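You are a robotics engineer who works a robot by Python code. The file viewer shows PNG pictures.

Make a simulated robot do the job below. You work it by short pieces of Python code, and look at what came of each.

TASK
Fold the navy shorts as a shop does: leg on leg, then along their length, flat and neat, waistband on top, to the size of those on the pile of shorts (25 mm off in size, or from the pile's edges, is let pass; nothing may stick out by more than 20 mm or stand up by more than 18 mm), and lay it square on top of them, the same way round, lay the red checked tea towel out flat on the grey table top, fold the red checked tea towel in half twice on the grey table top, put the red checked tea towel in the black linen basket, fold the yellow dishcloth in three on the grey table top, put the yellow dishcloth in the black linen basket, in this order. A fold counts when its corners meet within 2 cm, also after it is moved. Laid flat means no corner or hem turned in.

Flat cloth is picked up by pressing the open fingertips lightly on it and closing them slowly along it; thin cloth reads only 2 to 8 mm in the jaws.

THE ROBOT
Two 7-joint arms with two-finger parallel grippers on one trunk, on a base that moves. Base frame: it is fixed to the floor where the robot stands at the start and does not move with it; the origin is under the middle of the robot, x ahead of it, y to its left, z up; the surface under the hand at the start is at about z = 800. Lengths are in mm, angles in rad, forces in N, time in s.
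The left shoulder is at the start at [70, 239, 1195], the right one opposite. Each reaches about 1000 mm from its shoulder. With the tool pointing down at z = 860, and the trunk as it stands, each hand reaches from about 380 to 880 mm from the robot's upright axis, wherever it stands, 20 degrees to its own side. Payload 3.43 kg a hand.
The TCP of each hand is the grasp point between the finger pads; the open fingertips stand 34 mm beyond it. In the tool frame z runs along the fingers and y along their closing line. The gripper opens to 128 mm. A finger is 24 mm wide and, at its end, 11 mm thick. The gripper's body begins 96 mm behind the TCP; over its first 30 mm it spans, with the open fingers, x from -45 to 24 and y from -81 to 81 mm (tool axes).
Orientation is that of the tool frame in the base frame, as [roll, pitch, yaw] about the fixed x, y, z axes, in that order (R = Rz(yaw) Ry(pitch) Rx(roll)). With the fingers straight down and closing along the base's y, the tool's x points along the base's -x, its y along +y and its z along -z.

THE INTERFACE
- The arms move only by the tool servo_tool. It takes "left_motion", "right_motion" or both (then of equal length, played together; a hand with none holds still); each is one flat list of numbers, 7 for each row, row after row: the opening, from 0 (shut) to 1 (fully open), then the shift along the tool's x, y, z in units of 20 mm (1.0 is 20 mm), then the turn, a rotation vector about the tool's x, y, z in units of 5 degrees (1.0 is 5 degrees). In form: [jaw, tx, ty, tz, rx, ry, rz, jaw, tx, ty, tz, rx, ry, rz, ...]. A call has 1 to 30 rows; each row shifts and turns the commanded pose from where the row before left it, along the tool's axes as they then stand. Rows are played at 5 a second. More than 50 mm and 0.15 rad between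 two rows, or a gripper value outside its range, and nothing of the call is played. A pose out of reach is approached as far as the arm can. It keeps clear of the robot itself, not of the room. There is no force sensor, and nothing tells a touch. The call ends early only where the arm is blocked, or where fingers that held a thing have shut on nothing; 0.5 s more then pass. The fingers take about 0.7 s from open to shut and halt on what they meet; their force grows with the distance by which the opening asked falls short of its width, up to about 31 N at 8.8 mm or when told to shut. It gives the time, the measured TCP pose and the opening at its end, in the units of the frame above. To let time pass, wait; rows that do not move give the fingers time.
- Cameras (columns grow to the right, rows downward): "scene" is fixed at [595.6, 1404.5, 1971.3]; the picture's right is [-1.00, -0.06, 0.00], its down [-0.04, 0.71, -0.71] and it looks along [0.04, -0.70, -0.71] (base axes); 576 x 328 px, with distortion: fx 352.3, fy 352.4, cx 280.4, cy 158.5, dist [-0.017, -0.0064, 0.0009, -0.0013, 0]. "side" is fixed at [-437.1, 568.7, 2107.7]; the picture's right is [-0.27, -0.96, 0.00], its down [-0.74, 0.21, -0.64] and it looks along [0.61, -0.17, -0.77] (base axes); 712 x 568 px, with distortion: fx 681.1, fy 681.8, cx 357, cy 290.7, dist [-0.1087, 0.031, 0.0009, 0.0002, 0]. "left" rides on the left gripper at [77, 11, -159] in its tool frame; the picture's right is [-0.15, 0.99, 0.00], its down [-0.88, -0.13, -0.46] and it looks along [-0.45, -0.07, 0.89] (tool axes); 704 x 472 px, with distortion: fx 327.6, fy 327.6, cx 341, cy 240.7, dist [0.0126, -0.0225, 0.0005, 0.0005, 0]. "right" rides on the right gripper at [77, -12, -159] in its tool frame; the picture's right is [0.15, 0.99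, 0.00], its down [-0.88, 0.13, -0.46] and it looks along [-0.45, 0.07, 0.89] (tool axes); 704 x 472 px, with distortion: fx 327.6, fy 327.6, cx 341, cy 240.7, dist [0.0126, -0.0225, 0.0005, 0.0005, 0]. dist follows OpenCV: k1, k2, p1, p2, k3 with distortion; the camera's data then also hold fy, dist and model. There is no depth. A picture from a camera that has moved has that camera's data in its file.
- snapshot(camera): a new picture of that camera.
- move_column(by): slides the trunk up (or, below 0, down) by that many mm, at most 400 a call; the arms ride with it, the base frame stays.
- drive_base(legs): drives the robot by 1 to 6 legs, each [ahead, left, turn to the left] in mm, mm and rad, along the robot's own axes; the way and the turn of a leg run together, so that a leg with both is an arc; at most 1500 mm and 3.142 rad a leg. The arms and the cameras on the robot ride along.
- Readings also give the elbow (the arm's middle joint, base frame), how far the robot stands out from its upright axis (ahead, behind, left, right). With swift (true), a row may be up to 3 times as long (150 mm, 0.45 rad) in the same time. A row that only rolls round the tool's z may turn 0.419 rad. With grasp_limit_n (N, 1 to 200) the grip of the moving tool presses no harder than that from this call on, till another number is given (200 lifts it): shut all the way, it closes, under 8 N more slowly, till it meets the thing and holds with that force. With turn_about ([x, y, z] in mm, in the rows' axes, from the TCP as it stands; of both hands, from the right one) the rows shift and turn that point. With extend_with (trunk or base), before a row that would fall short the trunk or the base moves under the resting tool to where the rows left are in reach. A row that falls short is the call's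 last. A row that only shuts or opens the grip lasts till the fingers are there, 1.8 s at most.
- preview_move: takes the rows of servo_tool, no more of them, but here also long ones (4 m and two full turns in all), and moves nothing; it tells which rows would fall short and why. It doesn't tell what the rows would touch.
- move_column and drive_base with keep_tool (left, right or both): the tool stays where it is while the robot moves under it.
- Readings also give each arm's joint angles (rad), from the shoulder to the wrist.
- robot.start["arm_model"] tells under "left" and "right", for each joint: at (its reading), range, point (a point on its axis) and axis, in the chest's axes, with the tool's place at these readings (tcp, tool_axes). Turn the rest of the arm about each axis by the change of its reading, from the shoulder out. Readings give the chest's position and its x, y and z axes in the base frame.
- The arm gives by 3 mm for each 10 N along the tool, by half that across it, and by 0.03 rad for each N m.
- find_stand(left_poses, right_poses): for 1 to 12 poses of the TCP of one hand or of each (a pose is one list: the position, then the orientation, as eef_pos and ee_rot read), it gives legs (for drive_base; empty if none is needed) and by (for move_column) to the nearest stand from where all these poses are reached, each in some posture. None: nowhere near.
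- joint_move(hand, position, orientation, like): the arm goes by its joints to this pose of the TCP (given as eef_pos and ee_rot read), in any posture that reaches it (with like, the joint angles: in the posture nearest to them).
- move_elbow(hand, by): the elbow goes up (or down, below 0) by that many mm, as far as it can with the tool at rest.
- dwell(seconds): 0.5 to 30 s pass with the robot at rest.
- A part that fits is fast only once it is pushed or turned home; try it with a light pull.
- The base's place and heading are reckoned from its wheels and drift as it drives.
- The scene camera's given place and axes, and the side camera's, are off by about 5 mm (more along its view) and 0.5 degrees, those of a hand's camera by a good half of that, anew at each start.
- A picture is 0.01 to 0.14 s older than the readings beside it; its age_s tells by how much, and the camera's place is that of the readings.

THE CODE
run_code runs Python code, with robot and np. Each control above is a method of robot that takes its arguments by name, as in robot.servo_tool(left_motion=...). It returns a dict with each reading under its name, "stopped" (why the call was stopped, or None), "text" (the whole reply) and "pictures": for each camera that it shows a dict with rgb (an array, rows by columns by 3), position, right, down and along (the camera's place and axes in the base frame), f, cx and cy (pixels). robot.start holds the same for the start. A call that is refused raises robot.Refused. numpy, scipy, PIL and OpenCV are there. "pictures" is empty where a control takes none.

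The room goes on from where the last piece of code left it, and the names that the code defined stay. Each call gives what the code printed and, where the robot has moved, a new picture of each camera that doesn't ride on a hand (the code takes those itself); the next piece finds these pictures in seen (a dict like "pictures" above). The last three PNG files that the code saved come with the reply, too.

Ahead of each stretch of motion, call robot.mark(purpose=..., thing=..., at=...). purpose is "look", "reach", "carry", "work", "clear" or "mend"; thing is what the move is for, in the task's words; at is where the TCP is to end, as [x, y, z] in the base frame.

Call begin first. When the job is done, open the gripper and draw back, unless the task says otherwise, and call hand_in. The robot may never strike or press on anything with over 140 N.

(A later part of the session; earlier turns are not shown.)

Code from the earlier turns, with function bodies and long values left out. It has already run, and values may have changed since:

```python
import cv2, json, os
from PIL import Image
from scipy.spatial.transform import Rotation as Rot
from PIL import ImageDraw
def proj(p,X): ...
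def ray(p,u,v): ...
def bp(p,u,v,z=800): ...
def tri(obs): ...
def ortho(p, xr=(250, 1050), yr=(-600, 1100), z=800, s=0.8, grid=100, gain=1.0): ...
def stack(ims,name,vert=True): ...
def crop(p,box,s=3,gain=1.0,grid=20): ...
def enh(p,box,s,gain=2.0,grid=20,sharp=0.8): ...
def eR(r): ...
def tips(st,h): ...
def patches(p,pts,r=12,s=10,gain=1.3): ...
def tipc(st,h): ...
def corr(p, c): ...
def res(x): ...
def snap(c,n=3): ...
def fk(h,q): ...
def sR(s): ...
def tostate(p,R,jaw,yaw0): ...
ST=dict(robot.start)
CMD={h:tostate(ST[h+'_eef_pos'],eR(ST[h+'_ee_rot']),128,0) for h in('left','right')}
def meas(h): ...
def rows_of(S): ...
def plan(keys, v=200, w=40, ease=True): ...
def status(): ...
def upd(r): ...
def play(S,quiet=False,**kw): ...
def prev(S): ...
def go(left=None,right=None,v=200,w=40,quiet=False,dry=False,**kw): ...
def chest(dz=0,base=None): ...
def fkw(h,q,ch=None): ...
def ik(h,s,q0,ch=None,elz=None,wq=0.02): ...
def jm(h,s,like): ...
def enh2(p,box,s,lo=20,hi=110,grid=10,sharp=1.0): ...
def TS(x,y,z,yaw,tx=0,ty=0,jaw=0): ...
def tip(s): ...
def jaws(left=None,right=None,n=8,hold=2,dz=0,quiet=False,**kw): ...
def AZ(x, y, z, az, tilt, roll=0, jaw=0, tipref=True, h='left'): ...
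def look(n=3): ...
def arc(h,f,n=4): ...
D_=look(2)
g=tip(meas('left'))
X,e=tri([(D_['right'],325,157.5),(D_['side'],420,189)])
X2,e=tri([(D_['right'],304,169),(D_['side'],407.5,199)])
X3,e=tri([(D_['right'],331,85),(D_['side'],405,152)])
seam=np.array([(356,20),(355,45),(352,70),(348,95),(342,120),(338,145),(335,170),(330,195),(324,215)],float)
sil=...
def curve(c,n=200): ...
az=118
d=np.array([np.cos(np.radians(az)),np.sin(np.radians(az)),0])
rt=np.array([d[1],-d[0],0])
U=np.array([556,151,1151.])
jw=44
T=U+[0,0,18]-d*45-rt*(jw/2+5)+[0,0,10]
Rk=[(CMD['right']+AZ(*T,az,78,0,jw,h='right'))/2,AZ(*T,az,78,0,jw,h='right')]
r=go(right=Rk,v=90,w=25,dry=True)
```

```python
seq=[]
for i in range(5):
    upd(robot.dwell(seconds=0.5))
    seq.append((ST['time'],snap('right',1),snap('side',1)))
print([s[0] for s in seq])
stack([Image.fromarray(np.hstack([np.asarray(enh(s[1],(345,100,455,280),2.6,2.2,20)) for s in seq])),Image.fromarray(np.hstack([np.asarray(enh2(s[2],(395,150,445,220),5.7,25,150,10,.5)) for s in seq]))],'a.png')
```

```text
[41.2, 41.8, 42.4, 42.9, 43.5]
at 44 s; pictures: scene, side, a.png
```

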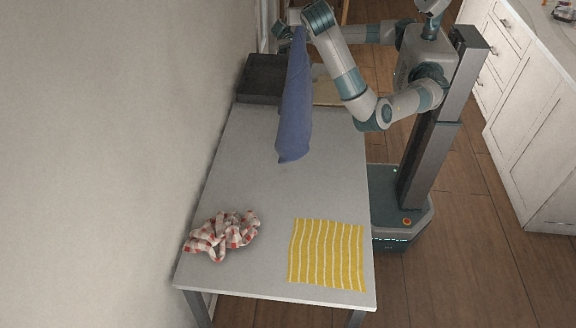

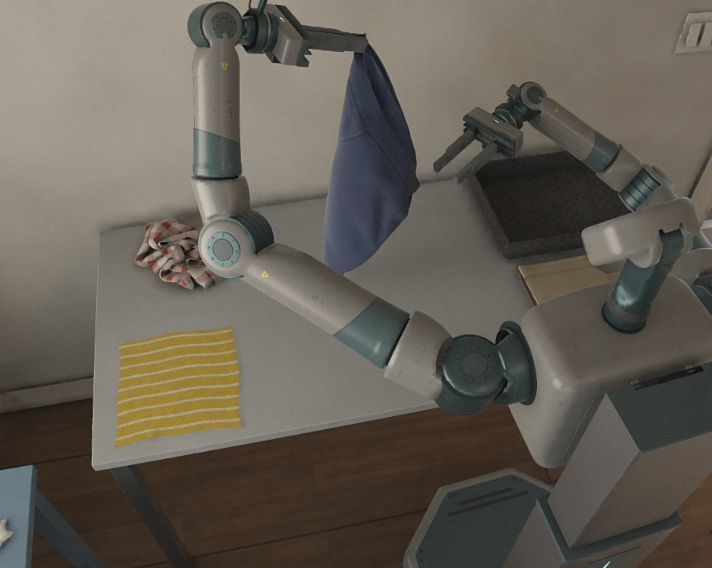

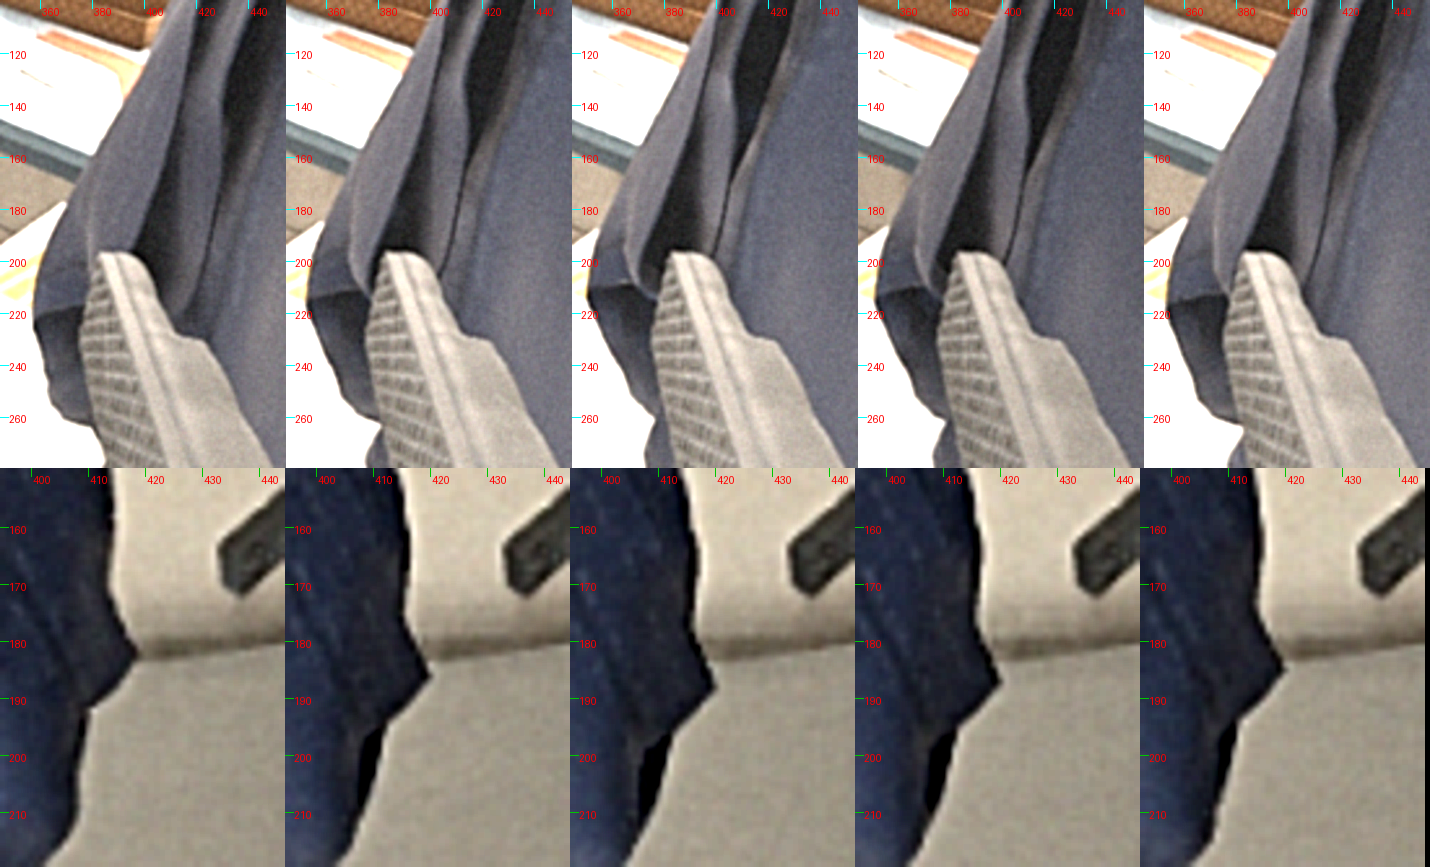

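```python
upd(robot.dwell(seconds=7))
seq=[]
import time
for i in range(5):
    time.sleep(0.3)
    seq.append((0,snap('right',1),snap('side',1)))
stack([Image.fromarray(np.hstack([np.asarray(enh(s[1],(345,100,455,280),2.6,2.2,20)) for s in seq])),Image.fromarray(np.hstack([np.asarray(enh2(s[2],(395,150,445,220),5.7,25,150,10,.5)) for s in seq]))],'a.png')
print(tri([(seq[-1][1],388,220),(seq[-1][2],419.5,185)]))
m=meas('right');print(tip(m)+rt*27,proj(seq[-1][2],tip(m)+rt*27),proj(seq[-1][1],tip(m)+rt*27))
```

```text
(array([ 570.51,  147.69, 1150.59]), [array([ 0., -0.]), array([0., 0.])])
[ 576.55  110.3  1179.92] [436.55 169.47] [384.19 213.3 ]
at 51 s; pictures: scene, side, a.png
```

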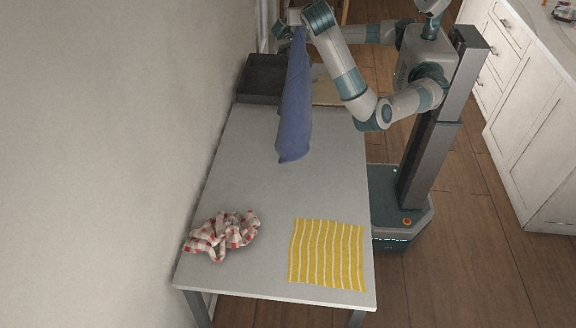

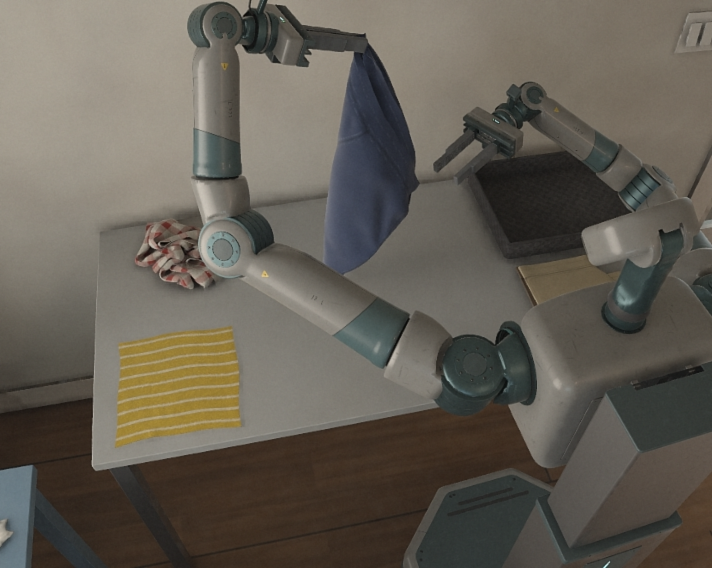

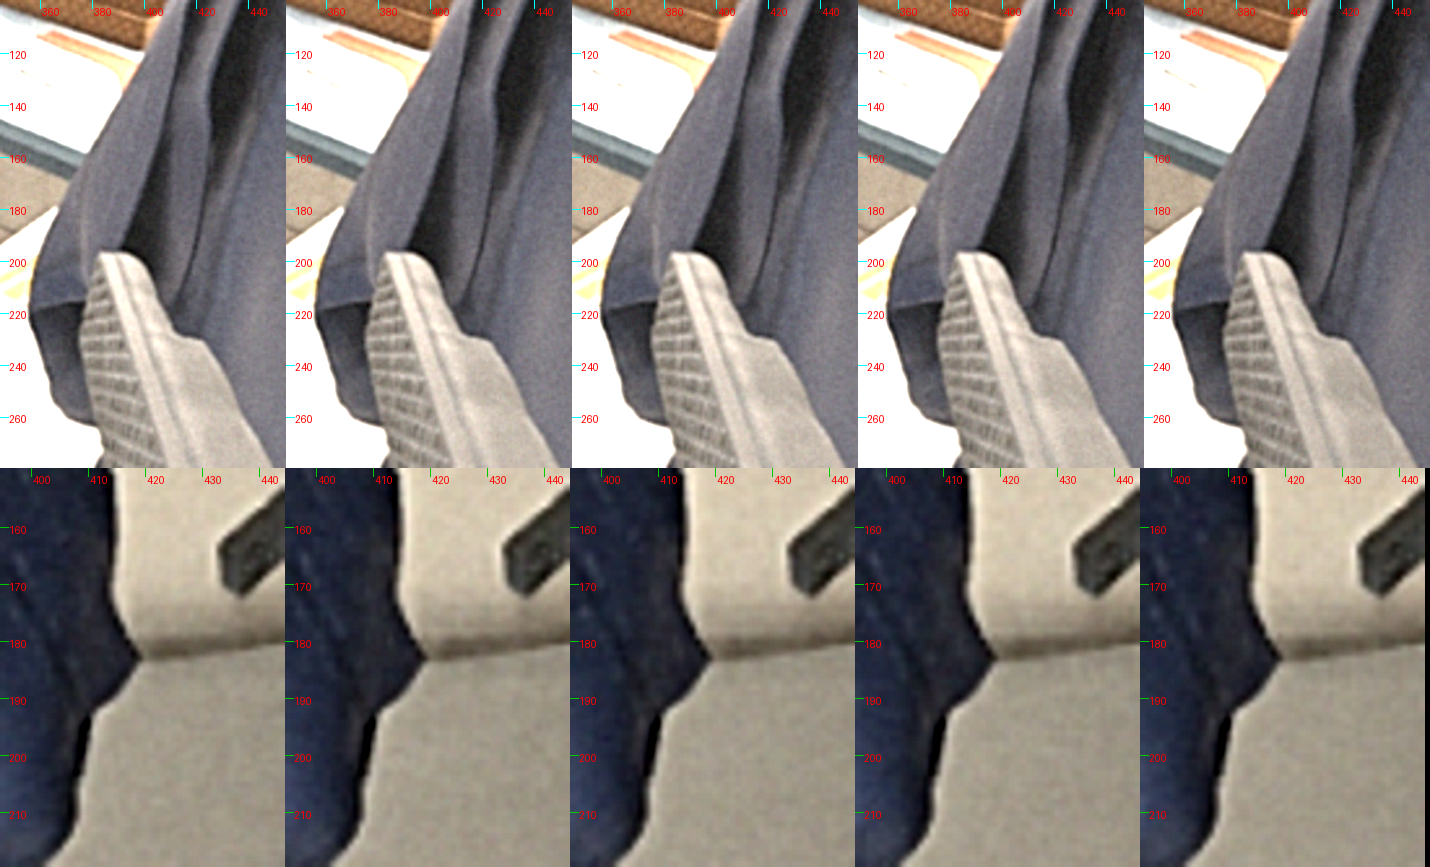

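```python
p,q=seq[-1][1],seq[-1][2]
Ub,e=tri([(p,397,222),(q,419,183)]);Ue,e2=tri([(p,356,219),(q,410,192)]);print(Ub,e,Ue,e2)
dd=np.linalg.norm(Ub-p['position'])
M=p['position']+ray(p,404,193)*(dd-8);print('mouth',M)
az=122;d=np.array([np.cos(np.radians(az)),np.sin(np.radians(az)),0]);rt=np.array([d[1],-d[0],0])
d2=np.array([np.cos(np.radians(128)),np.sin(np.radians(128)),-.3])
k1=M-d*12-rt*28+[0,0,3];k2=M+d2*30-rt*28
Rk=[AZ(*k1,az,75,0,jw,h='right'),AZ(*k2,az,75,0,jw,h='right')]
robot.mark(purpose='reach',thing='navy shorts',at=Rk[-1][:3].round().tolist())
go(right=Rk,v=[45,40])
E_=look(1)
stack([enh(E_['right'],(250,80,480,330),3.6,2.2,20),enh2(E_['side'],(380,120,470,230),7,25,150,10,.5)],'a.png',False)
```

```text
[ 577.01  147.36 1151.55] [array([-1.2,  0.5]), array([-0.3, -0.4])] [ 550.68  163.64 1139.45] [array([15.3, -6. ]), array([5. , 4.5])]
mouth [ 575.4   152.08 1175.17]
left meas [ 584.6  297.3 1496.2  100.1   12.2  -68.7    2.9] err [ 0.1  0.8 -0.4  0.1  0.1  0.2] q [ 1.85  0.84 -0.77  1.22 -0.83  1.61 -0.48] elb [353.0, 545.0, 1300.0]
right meas [ 549.9  132.5 1176.1  -58.3  -39.6   63.8   44.3] err [-0.7 -0.5  1.1 -0.3  0.2  0.2] q [ 1.32  0.24 -1.01  1.44 -0.8   1.26 -1.  ] elb [483.0, -316.0, 1107.0]
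t 53.6 chest [5.6, 1.9, 1194.8] base [-0.5, 3.1, -0.002]
at 54 s; pictures: scene, side, a.png
```

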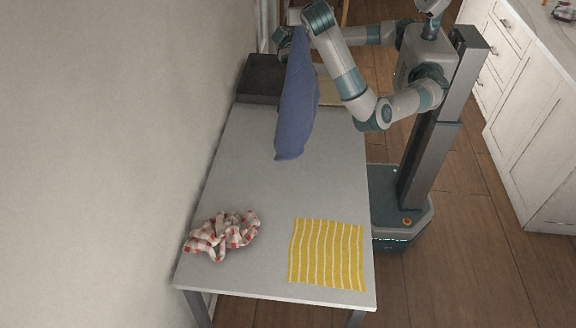

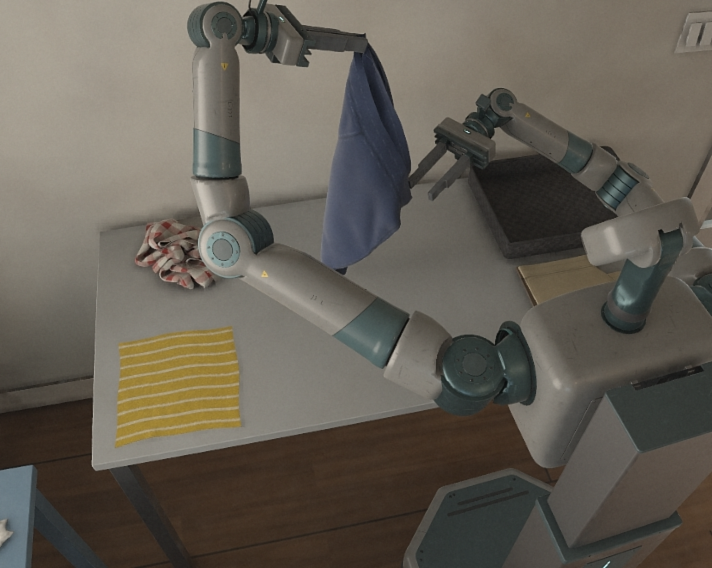

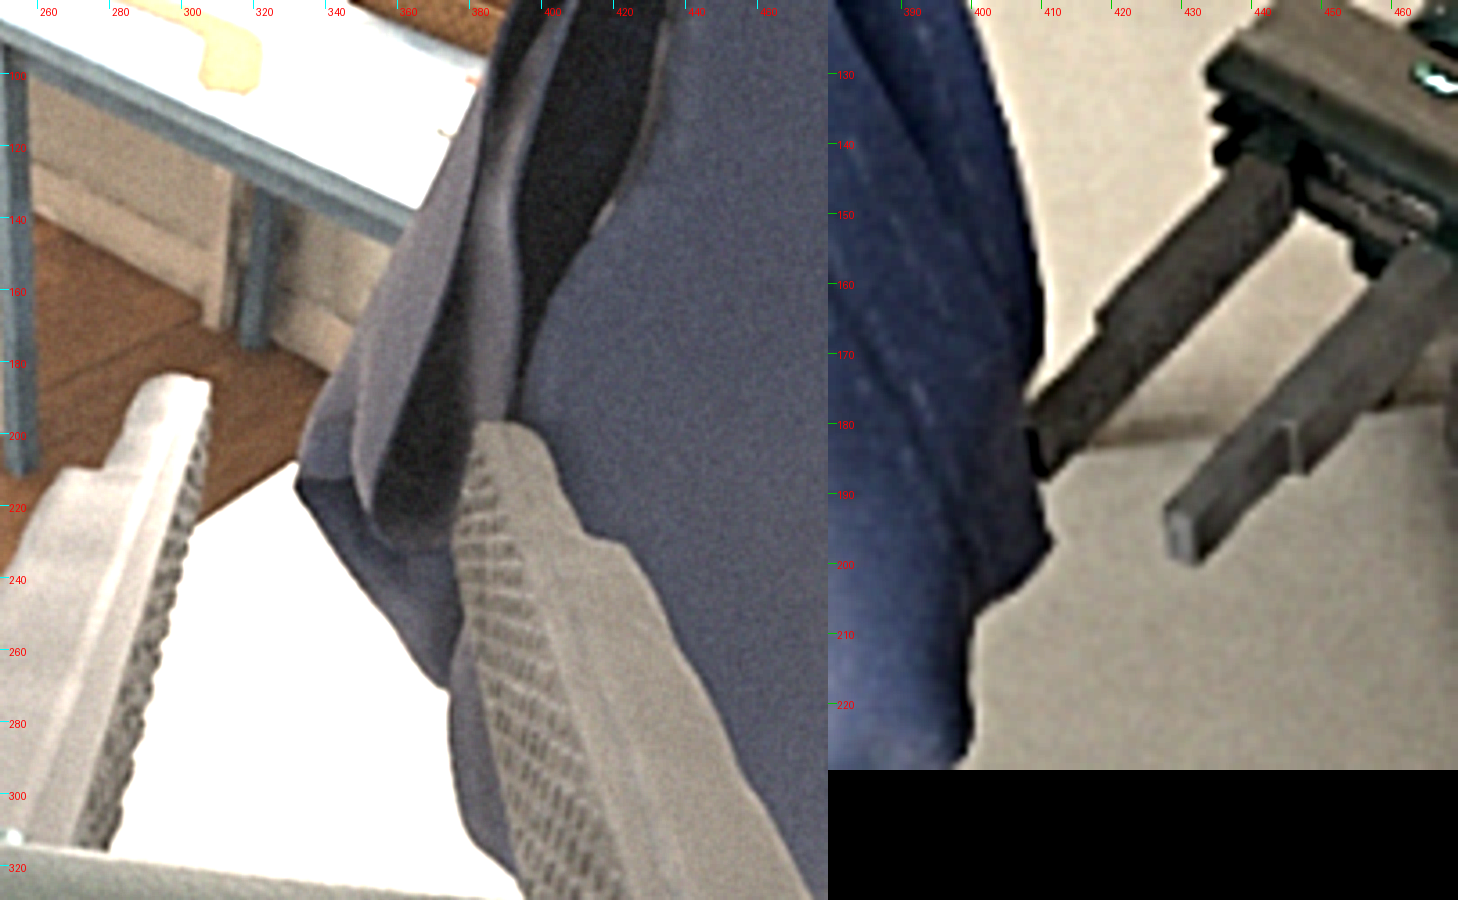

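```python
k3=M-d*8-rt*33+[0,0,2]
Rk=[AZ(*k3,az,75,0,jw,h='right')]
robot.mark(purpose='mend',thing='navy shorts',at=Rk[-1][:3].round().tolist())
go(right=Rk,v=18)
seq=[]
for i in range(4):
    upd(robot.dwell(seconds=0.5))
    seq.append((ST['time'],snap('right',1),snap('side',1)))
stack([Image.fromarray(np.hstack([np.asarray(enh(s[1],(335,120,445,280),3.2,2.2,20)) for s in seq])),Image.fromarray(np.hstack([np.asarray(enh2(s[2],(395,150,445,220),7.04,25,150,10,.5)) for s in seq]))],'a.png')
```

```text
left meas [ 584.6  297.2 1496.2  100.1   12.2  -68.7    2.9] err [ 0.1  0.7 -0.4  0.1  0.1  0.2] q [ 1.85  0.85 -0.77  1.22 -0.83  1.61 -0.48] elb [353.0, 545.0, 1300.0]
right meas [ 567.9   99.2 1187.3  -58.3  -39.6   63.8   44.3] err [-1.2 -0.8  1.3 -0.3  0.2  0.2] q [ 1.34  0.28 -0.99  1.4  -0.77  1.33 -1.02] elb [482.0, -332.0, 1115.0]
t 56.3 chest [5.6, 1.7, 1194.8] base [-0.5, 3.1, -0.002]
at 58 s; pictures: scene, side, a.png
```

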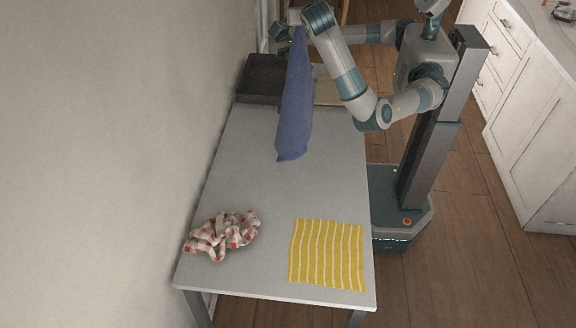

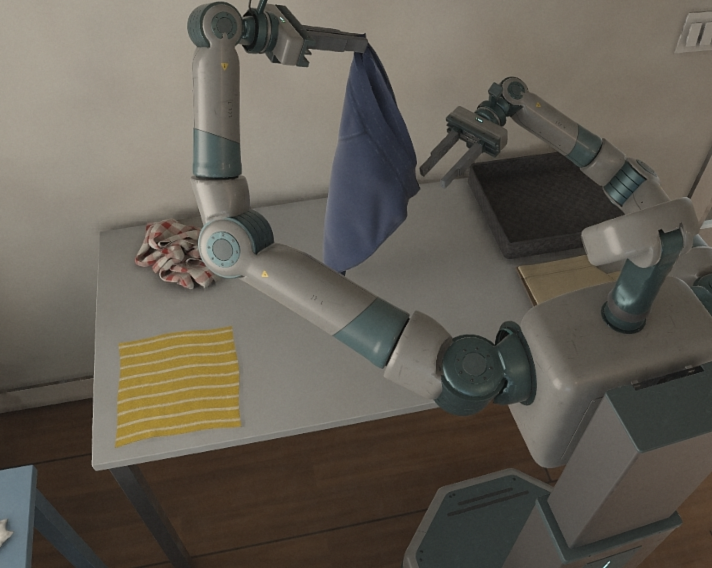

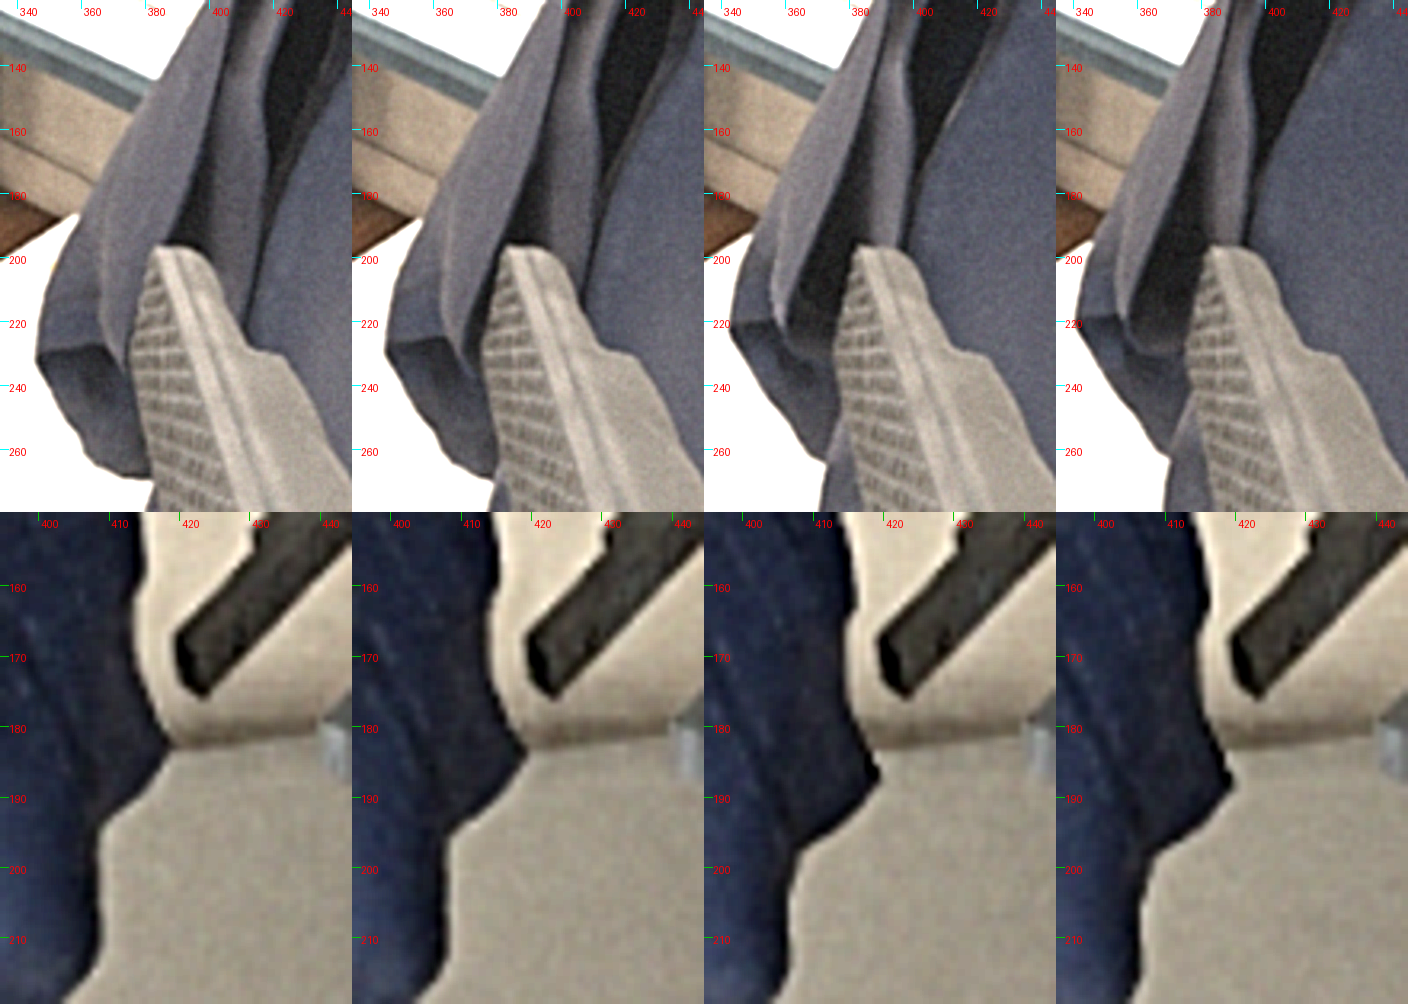

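```python
def rim(p):
    a=p['rgb'][183:190,355:410].astype(float).sum(2).mean(0);a=cv2.GaussianBlur(a[None],(0,0),1.2)[0]
    gdiff=a[4:]-a[:-4];i=np.argmin(gdiff[8:])+8 if False else None
    dark=np.argmin(a[10:48])+10;i=np.argmin(gdiff[max(0,dark-16):dark])+max(0,dark-16)
    return 355+i+2
print([rim(s[1]) for s in seq],[s[0] for s in seq])
ts=[];us=[]
for i in range(8):
    upd(robot.dwell(seconds=0.5));p=snap('right',1);ts.append(ST['time']);us.append(rim(p))
ts=np.array(ts);us=np.array(us,float);print(ts,us)
best=None
for T in np.arange(2,6,.02):
    A=np.c_[np.ones(8),np.sin(2*np.pi*ts/T),np.cos(2*np.pi*ts/T)];c,*_=np.linalg.lstsq(A,us,rcond=None);e=np.std(A@c-us)
    if best is None or e<best[0]: best=(e,T,c)
print(best)
```

```text
[np.int64(390), np.int64(384), np.int64(372), np.int64(369)] [56.8, 57.4, 57.9, 58.5]
[59.  59.5 60.1 60.6 61.1 61.7 62.2 62.7] [378. 388. 388. 381. 374. 371. 376. 386.]
(np.float64(0.7214557825433016), np.float64(3.320000000000001), array([379.74,   2.11,   9.35]))
at 63 s; pictures: scene, side
```

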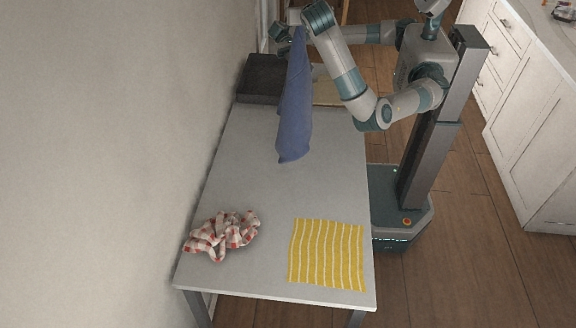

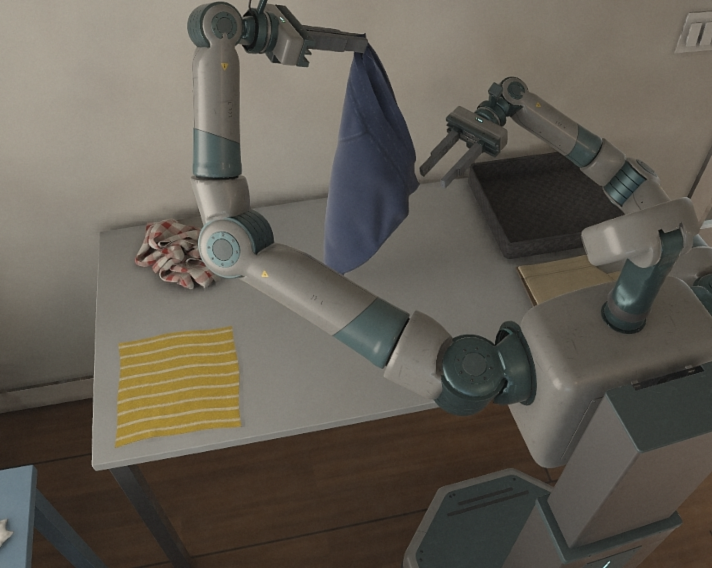

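```python
e,T,c=best
upd(robot.dwell(seconds=0.5));t0=ST['time'];u=rim(snap('right',1))
f=lambda t:c[0]+c[1]*np.sin(2*np.pi*t/T)+c[2]*np.cos(2*np.pi*t/T)
print(t0,u,f(t0))
if abs(u-f(t0))<4:
    tt=np.arange(t0+0.8,t0+0.8+T,.02);tm=tt[np.argmin(f(tt))]-.07
    nw=int(round((tm-0.68-t0-.05)/.2));print('wait rows',nw)
    a=CMD['right'].copy();z=sR(a)[:,2]
    dirn=np.array([d[0]*np.cos(.2),d[1]*np.cos(.2),-np.sin(.2)])
    S=[a]*(1+max(nw,0))
    for s_,l in((9,3.5),(20,4.5),(31,5),(41,5),(47,5)):
        b=a.copy();b[:3]+=dirn*s_-rt*l;S.append(b)
    robot.mark(purpose='reach',thing='navy shorts',at=S[-1][:3].round().tolist())
    play({'right':np.array(S)})
    E_=look(1)
    stack([enh(E_['right'],(250,80,480,330),3.6,2.2,20),enh2(E_['side'],(380,120,470,230),7,25,150,10,.5)],'a.png',False)
```

```text
63.3 388 389.1374975173299
wait rows 4
left meas [ 584.7  297.4 1496.2  100.1   12.2  -68.7    2.9] err [ 0.2  0.9 -0.4  0.1  0.1  0.2] q [ 1.85  0.84 -0.77  1.22 -0.83  1.61 -0.48] elb [353.0, 545.0, 1300.0]
right meas [ 539.3  135.3 1177.5  -58.4  -39.6   63.8   44.3] err [-1.1 -1.1  0.9 -0.4  0.2  0.2] q [ 1.31  0.25 -1.01  1.48 -0.82  1.24 -0.97] elb [483.0, -318.0, 1104.0]
t 65.5 chest [5.6, 2.1, 1194.8] base [-0.5, 3.1, -0.002]
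at 66 s; pictures: scene, side, a.png
```

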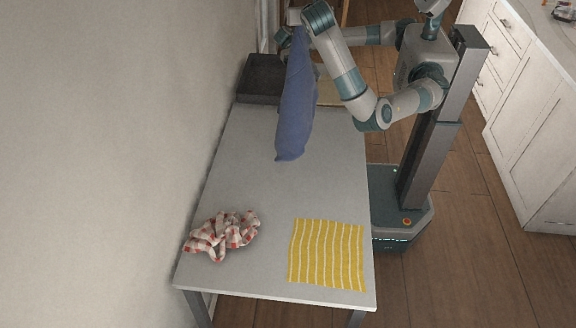

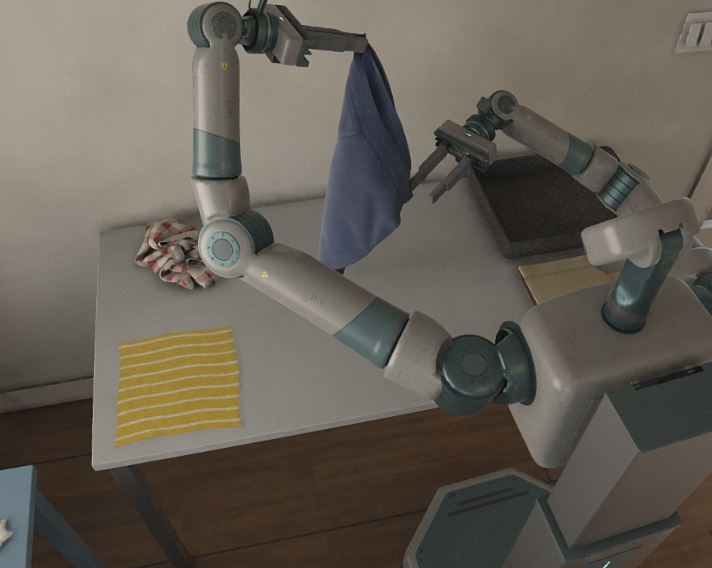

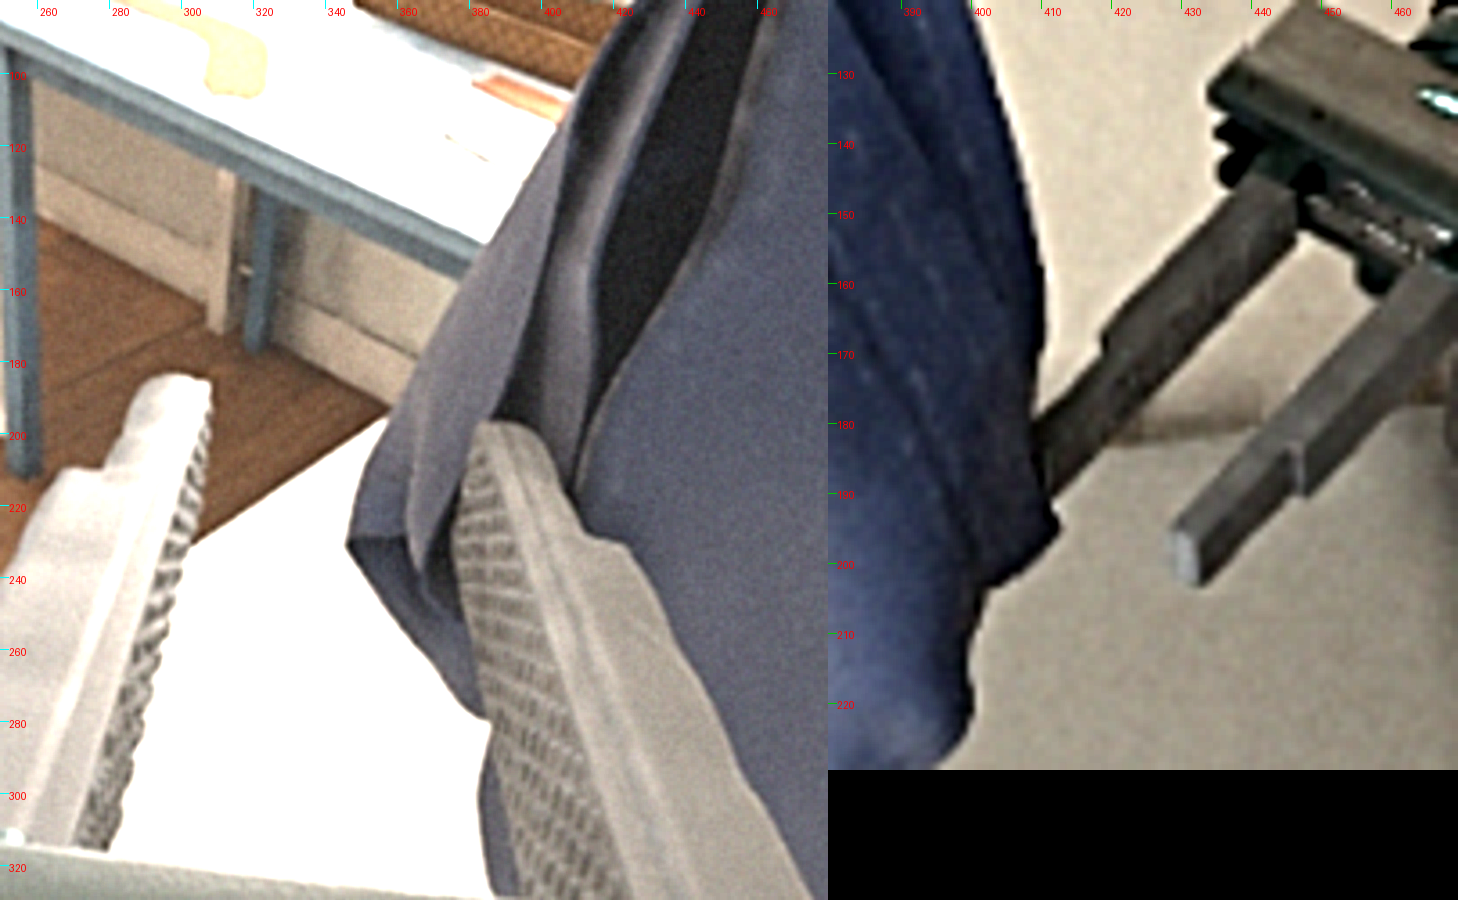

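```python
b=CMD['right'].copy();b[:3]+=np.array([0,0,-11])+rt*2.5
go(right=[b],v=20)
upd(robot.dwell(seconds=0.5))
E_=look(1)
stack([enh(E_['right'],(250,80,480,330),3.6,2.2,20),enh2(E_['side'],(380,120,470,230),7,25,150,10,.5)],'a.png',False)
```

```text
left meas [ 584.7  297.3 1496.2  100.1   12.2  -68.7    2.9] err [ 0.2  0.8 -0.4  0.1  0.1  0.2] q [ 1.85  0.84 -0.77  1.22 -0.83  1.61 -0.48] elb [353.0, 545.0, 1300.0]
right meas [ 541.1  137.  1166.6  -58.3  -39.6   63.8   44.3] err [-1.4 -0.7  1.  -0.3  0.2  0.2] q [ 1.31  0.25 -1.03  1.47 -0.81  1.23 -1.  ] elb [482.0, -319.0, 1102.0]
t 67.9 chest [5.6, 2.0, 1194.7] base [-0.5, 3.1, -0.002]
at 68 s; pictures: scene, side, a.png
```

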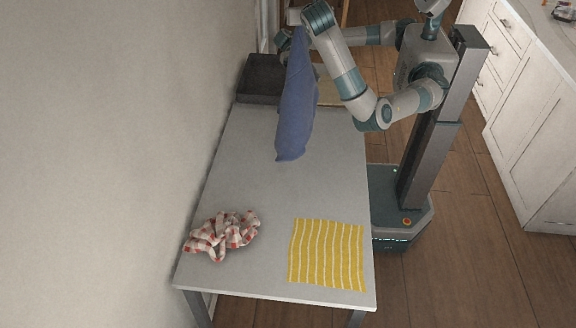

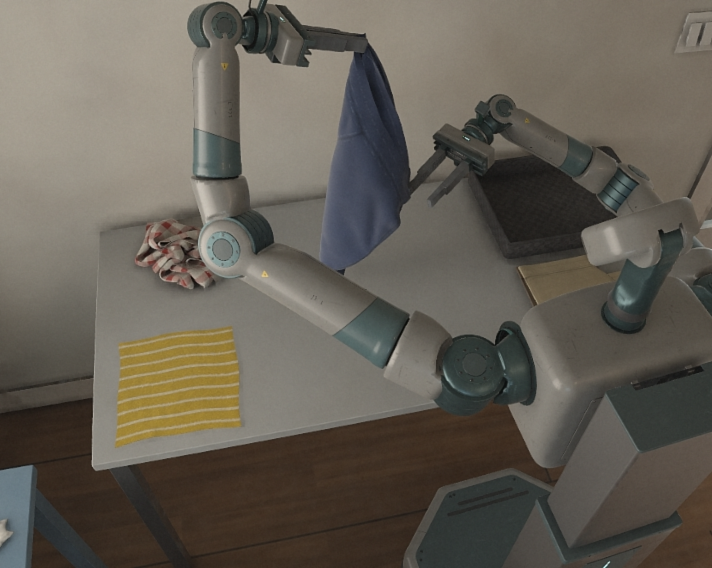

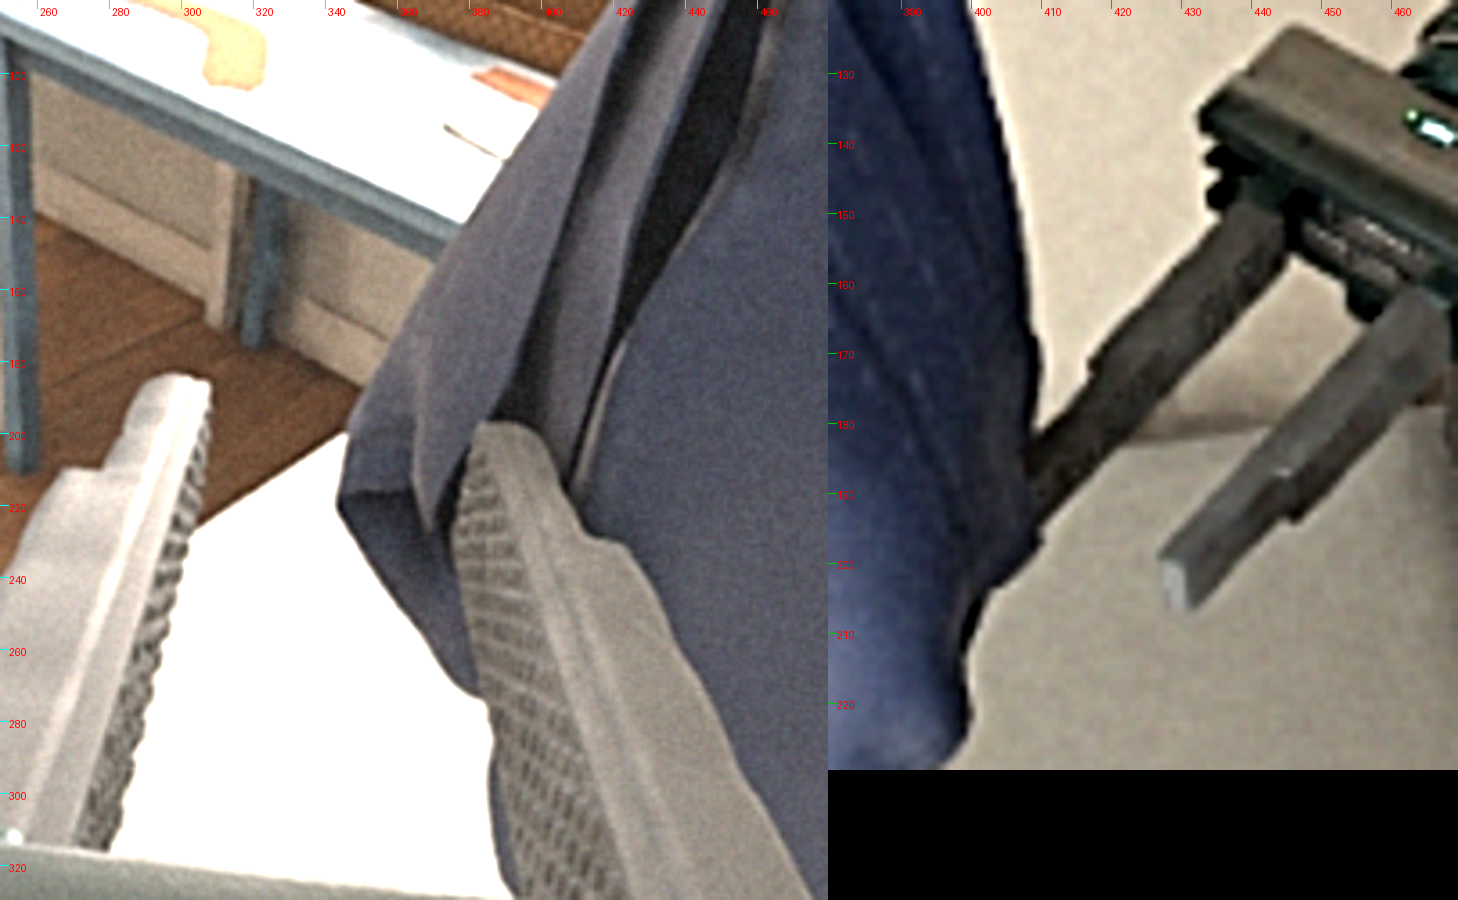

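```python
def match(p,cp,q,cq,n=80):
    out=[]
    for uv in cp:
        best=min(((np.abs(tri([(p,*uv),(q,*w)])[1]).sum(),tuple(w)) for w in curve(np.array(cq,float),n)))
        X=tri([(p,*uv),(q,*best[1])])[0];out.append(X);print(uv,round(best[0],1),np.round(best[1]),X.round())
    return np.array(out)
print('F');match(D_['right'],[(346,42),(339,58),(333,73),(331,90),(327,110),(322,132),(319,148)],D_['side'],[(362,58),(368,85),(377,108),(387,128),(398,145),(410,162),(416,178),(419,188)])
print('K');match(D_['right'],[(351,20),(346,45),(341,65),(337,85),(339,110),(338,130),(336,148)],D_['side'],[(367,52),(380,75),(392,100),(402,122),(410,145),(414,165),(417,178),(420,187)])
E_=look(4)
stack([enh2(E_['right'],(330,0,510,260),3.8,15,100,20,.6),enh2(E_['side'],(350,40,440,220),5.5,20,110,10,.6)],'a.png',False)
```

```text
F
(346, 42) 0.9 [404. 154.] [ 549.  195. 1261.]
(339, 58) 0.2 [408. 160.] [ 547.  186. 1245.]
(333, 73) 0.3 [411. 166.] [ 544.  180. 1231.]
(331, 90) 0.8 [413. 171.] [ 546.  174. 1215.]
(327, 110) 1.0 [416. 178.] [ 546.  167. 1195.]
(322, 132) 0.7 [418. 185.] [ 546.  161. 1174.]
(319, 148) 6.3 [419. 188.] [ 548.  155. 1159.]
K
(351, 20) 1.2 [409. 143.] [ 555.  184. 1280.]
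(346, 45) 0.2 [411. 152.] [ 554.  178. 1258.]
(341, 65) 0.4 [413. 159.] [ 553.  175. 1240.]
(337, 85) 1.0 [414. 166.] [ 553.  170. 1221.]
(339, 110) 1.0 [415. 171.] [ 561.  163. 1199.]
(338, 130) 0.8 [417. 177.] [ 564.  158. 1180.]
(336, 148) 0.3 [419. 183.] [ 565.  152. 1162.]
at 69 s; pictures: a.png
```

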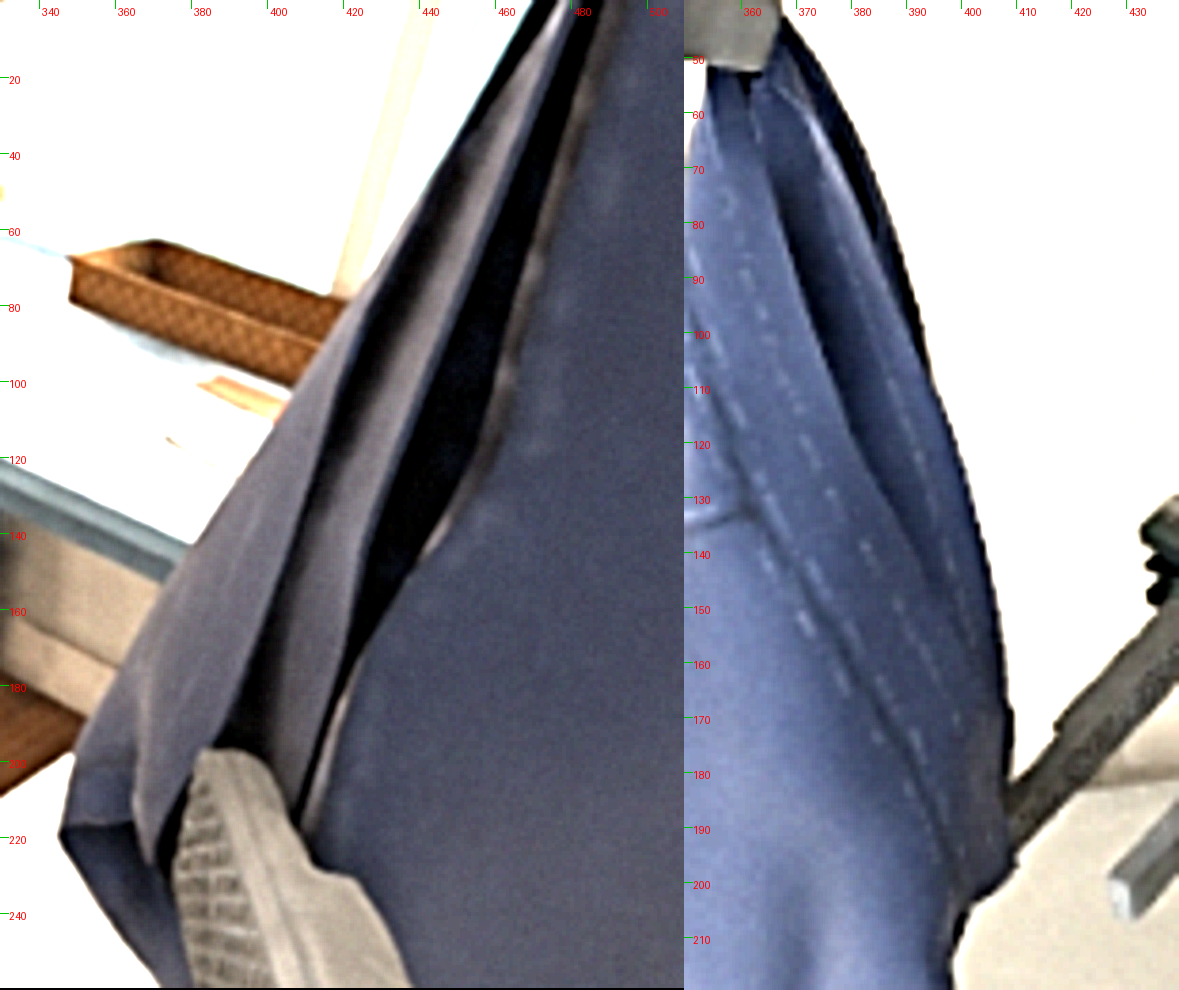

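```python
def rel(s,shift=(0,0,0),rv=(0,0,0),about=(0,0,0),jaw=None):
    R=sR(s);Q=Rot.from_rotvec(np.radians(rv)).as_matrix();a=np.array(about,float)
    p=s[:3]+R@(a-Q@a+np.array(shift,float))
    return tostate(p,R@Q,s[6] if jaw is None else jaw,s[3])
a=CMD['right']
k1=rel(a,(0,2,-2),(0,0,22),(-10,27.5,34));k2=rel(k1,(0,0,8))
go(right=[k1,k2],v=30,w=30)
E_=look(1)
stack([enh(E_['right'],(250,80,480,330),3.6,2.2,20),enh2(E_['side'],(380,120,470,230),7,25,150,10,.5)],'a.png',False)
```

```text
left meas [ 584.7  297.1 1496.2  100.1   12.2  -68.7    2.9] err [ 0.2  0.6 -0.4  0.1  0.1  0.2] q [ 1.85  0.84 -0.77  1.22 -0.83  1.61 -0.48] elb [353.0, 545.0, 1300.0]
right meas [ 543.8  147.7 1174.4  -79.8  -39.9   63.6   44.3] err [-0.9 -1.1  1.1  0.2 -0.2  0. ] q [ 1.37  0.24 -1.11  1.44 -0.74  1.2  -0.66] elb [487.0, -315.0, 1124.0]
t 71.0 chest [5.6, 1.9, 1194.7] base [-0.5, 3.1, -0.002]
at 71 s; pictures: scene, side, a.png
```

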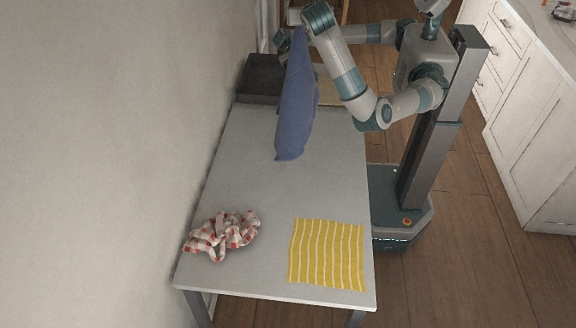

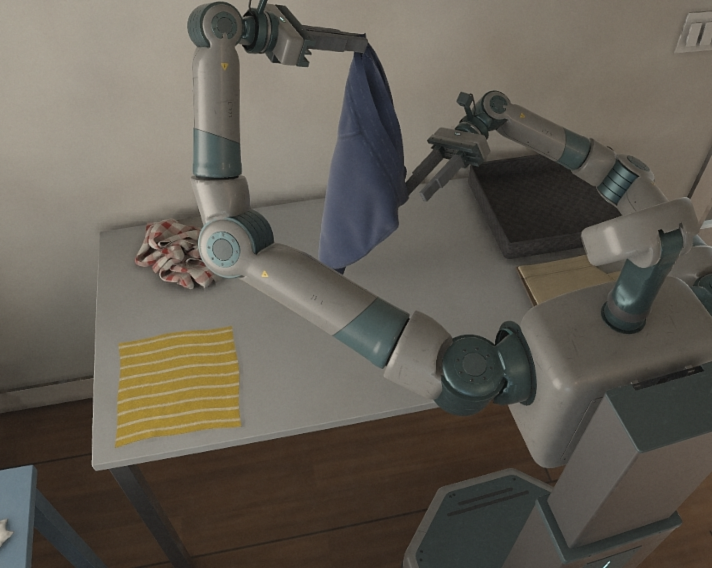

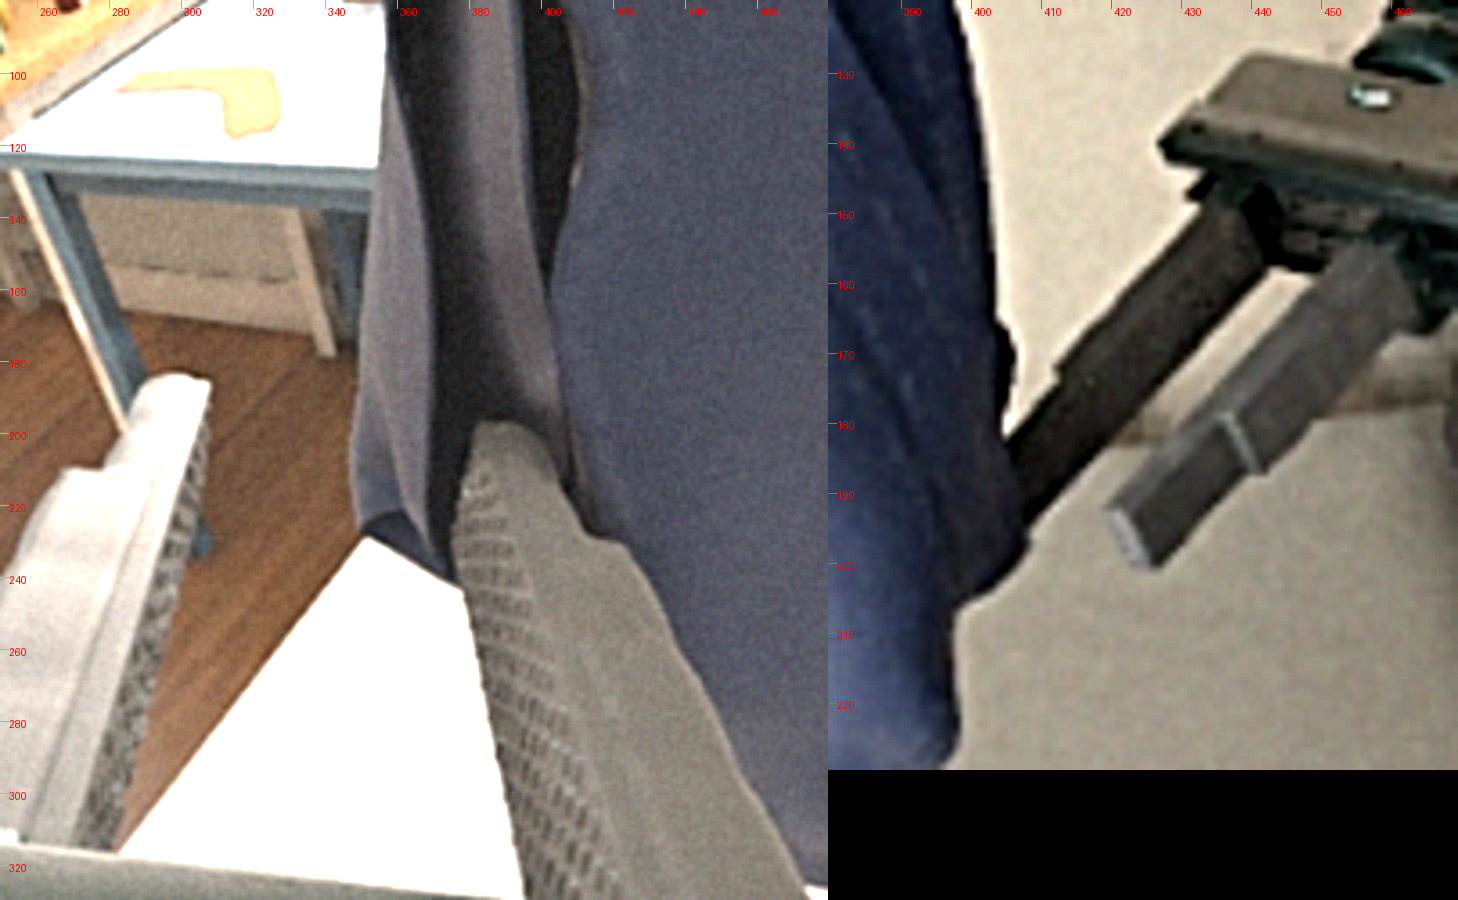

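```python
a=CMD['right']
k1=rel(a,(7,-1,0));k2=rel(k1,(0,-1,10))
go(right=[k1,k2],v=25,w=30)
E_=look(1)
def drawf(I,p,box,s,h):
    D=ImageDraw.Draw(I);m=meas(h);R=sR(m);o=m[6]/2+1.5
    for sg in(1,-1):
        pts=[m[:3]+R@[x,sg*y,34] for x,y in((12,o),(12,o+11),(-12,o+11),(-12,o),(12,o))]
        uv=(proj(p,pts)+.5-box[:2])*s;D.line([tuple(w) for w in uv],fill=(0,255,0))
    return I
bx=(380,120,470,230)
stack([enh(E_['right'],(250,80,480,330),3.6,2.2,20),drawf(enh2(E_['side'],bx,7,25,150,10,.5),E_['side'],bx,7,'right')],'a.png',False)
```

```text
left meas [ 584.7  297.3 1496.2  100.1   12.2  -68.7    2.9] err [ 0.2  0.8 -0.4  0.1  0.1  0.2] q [ 1.85  0.84 -0.77  1.22 -0.83  1.61 -0.48] elb [353.0, 545.0, 1300.0]
right meas [ 538.3  158.7 1178.7  -79.8  -39.9   63.6   44.3] err [-1.  -0.3  1.   0.2 -0.2  0. ] q [ 1.37  0.23 -1.11  1.44 -0.74  1.18 -0.64] elb [489.0, -308.0, 1126.0]
t 72.5 chest [5.6, 2.0, 1194.7] base [-0.5, 3.1, -0.002]
at 73 s; pictures: scene, side, a.png
```

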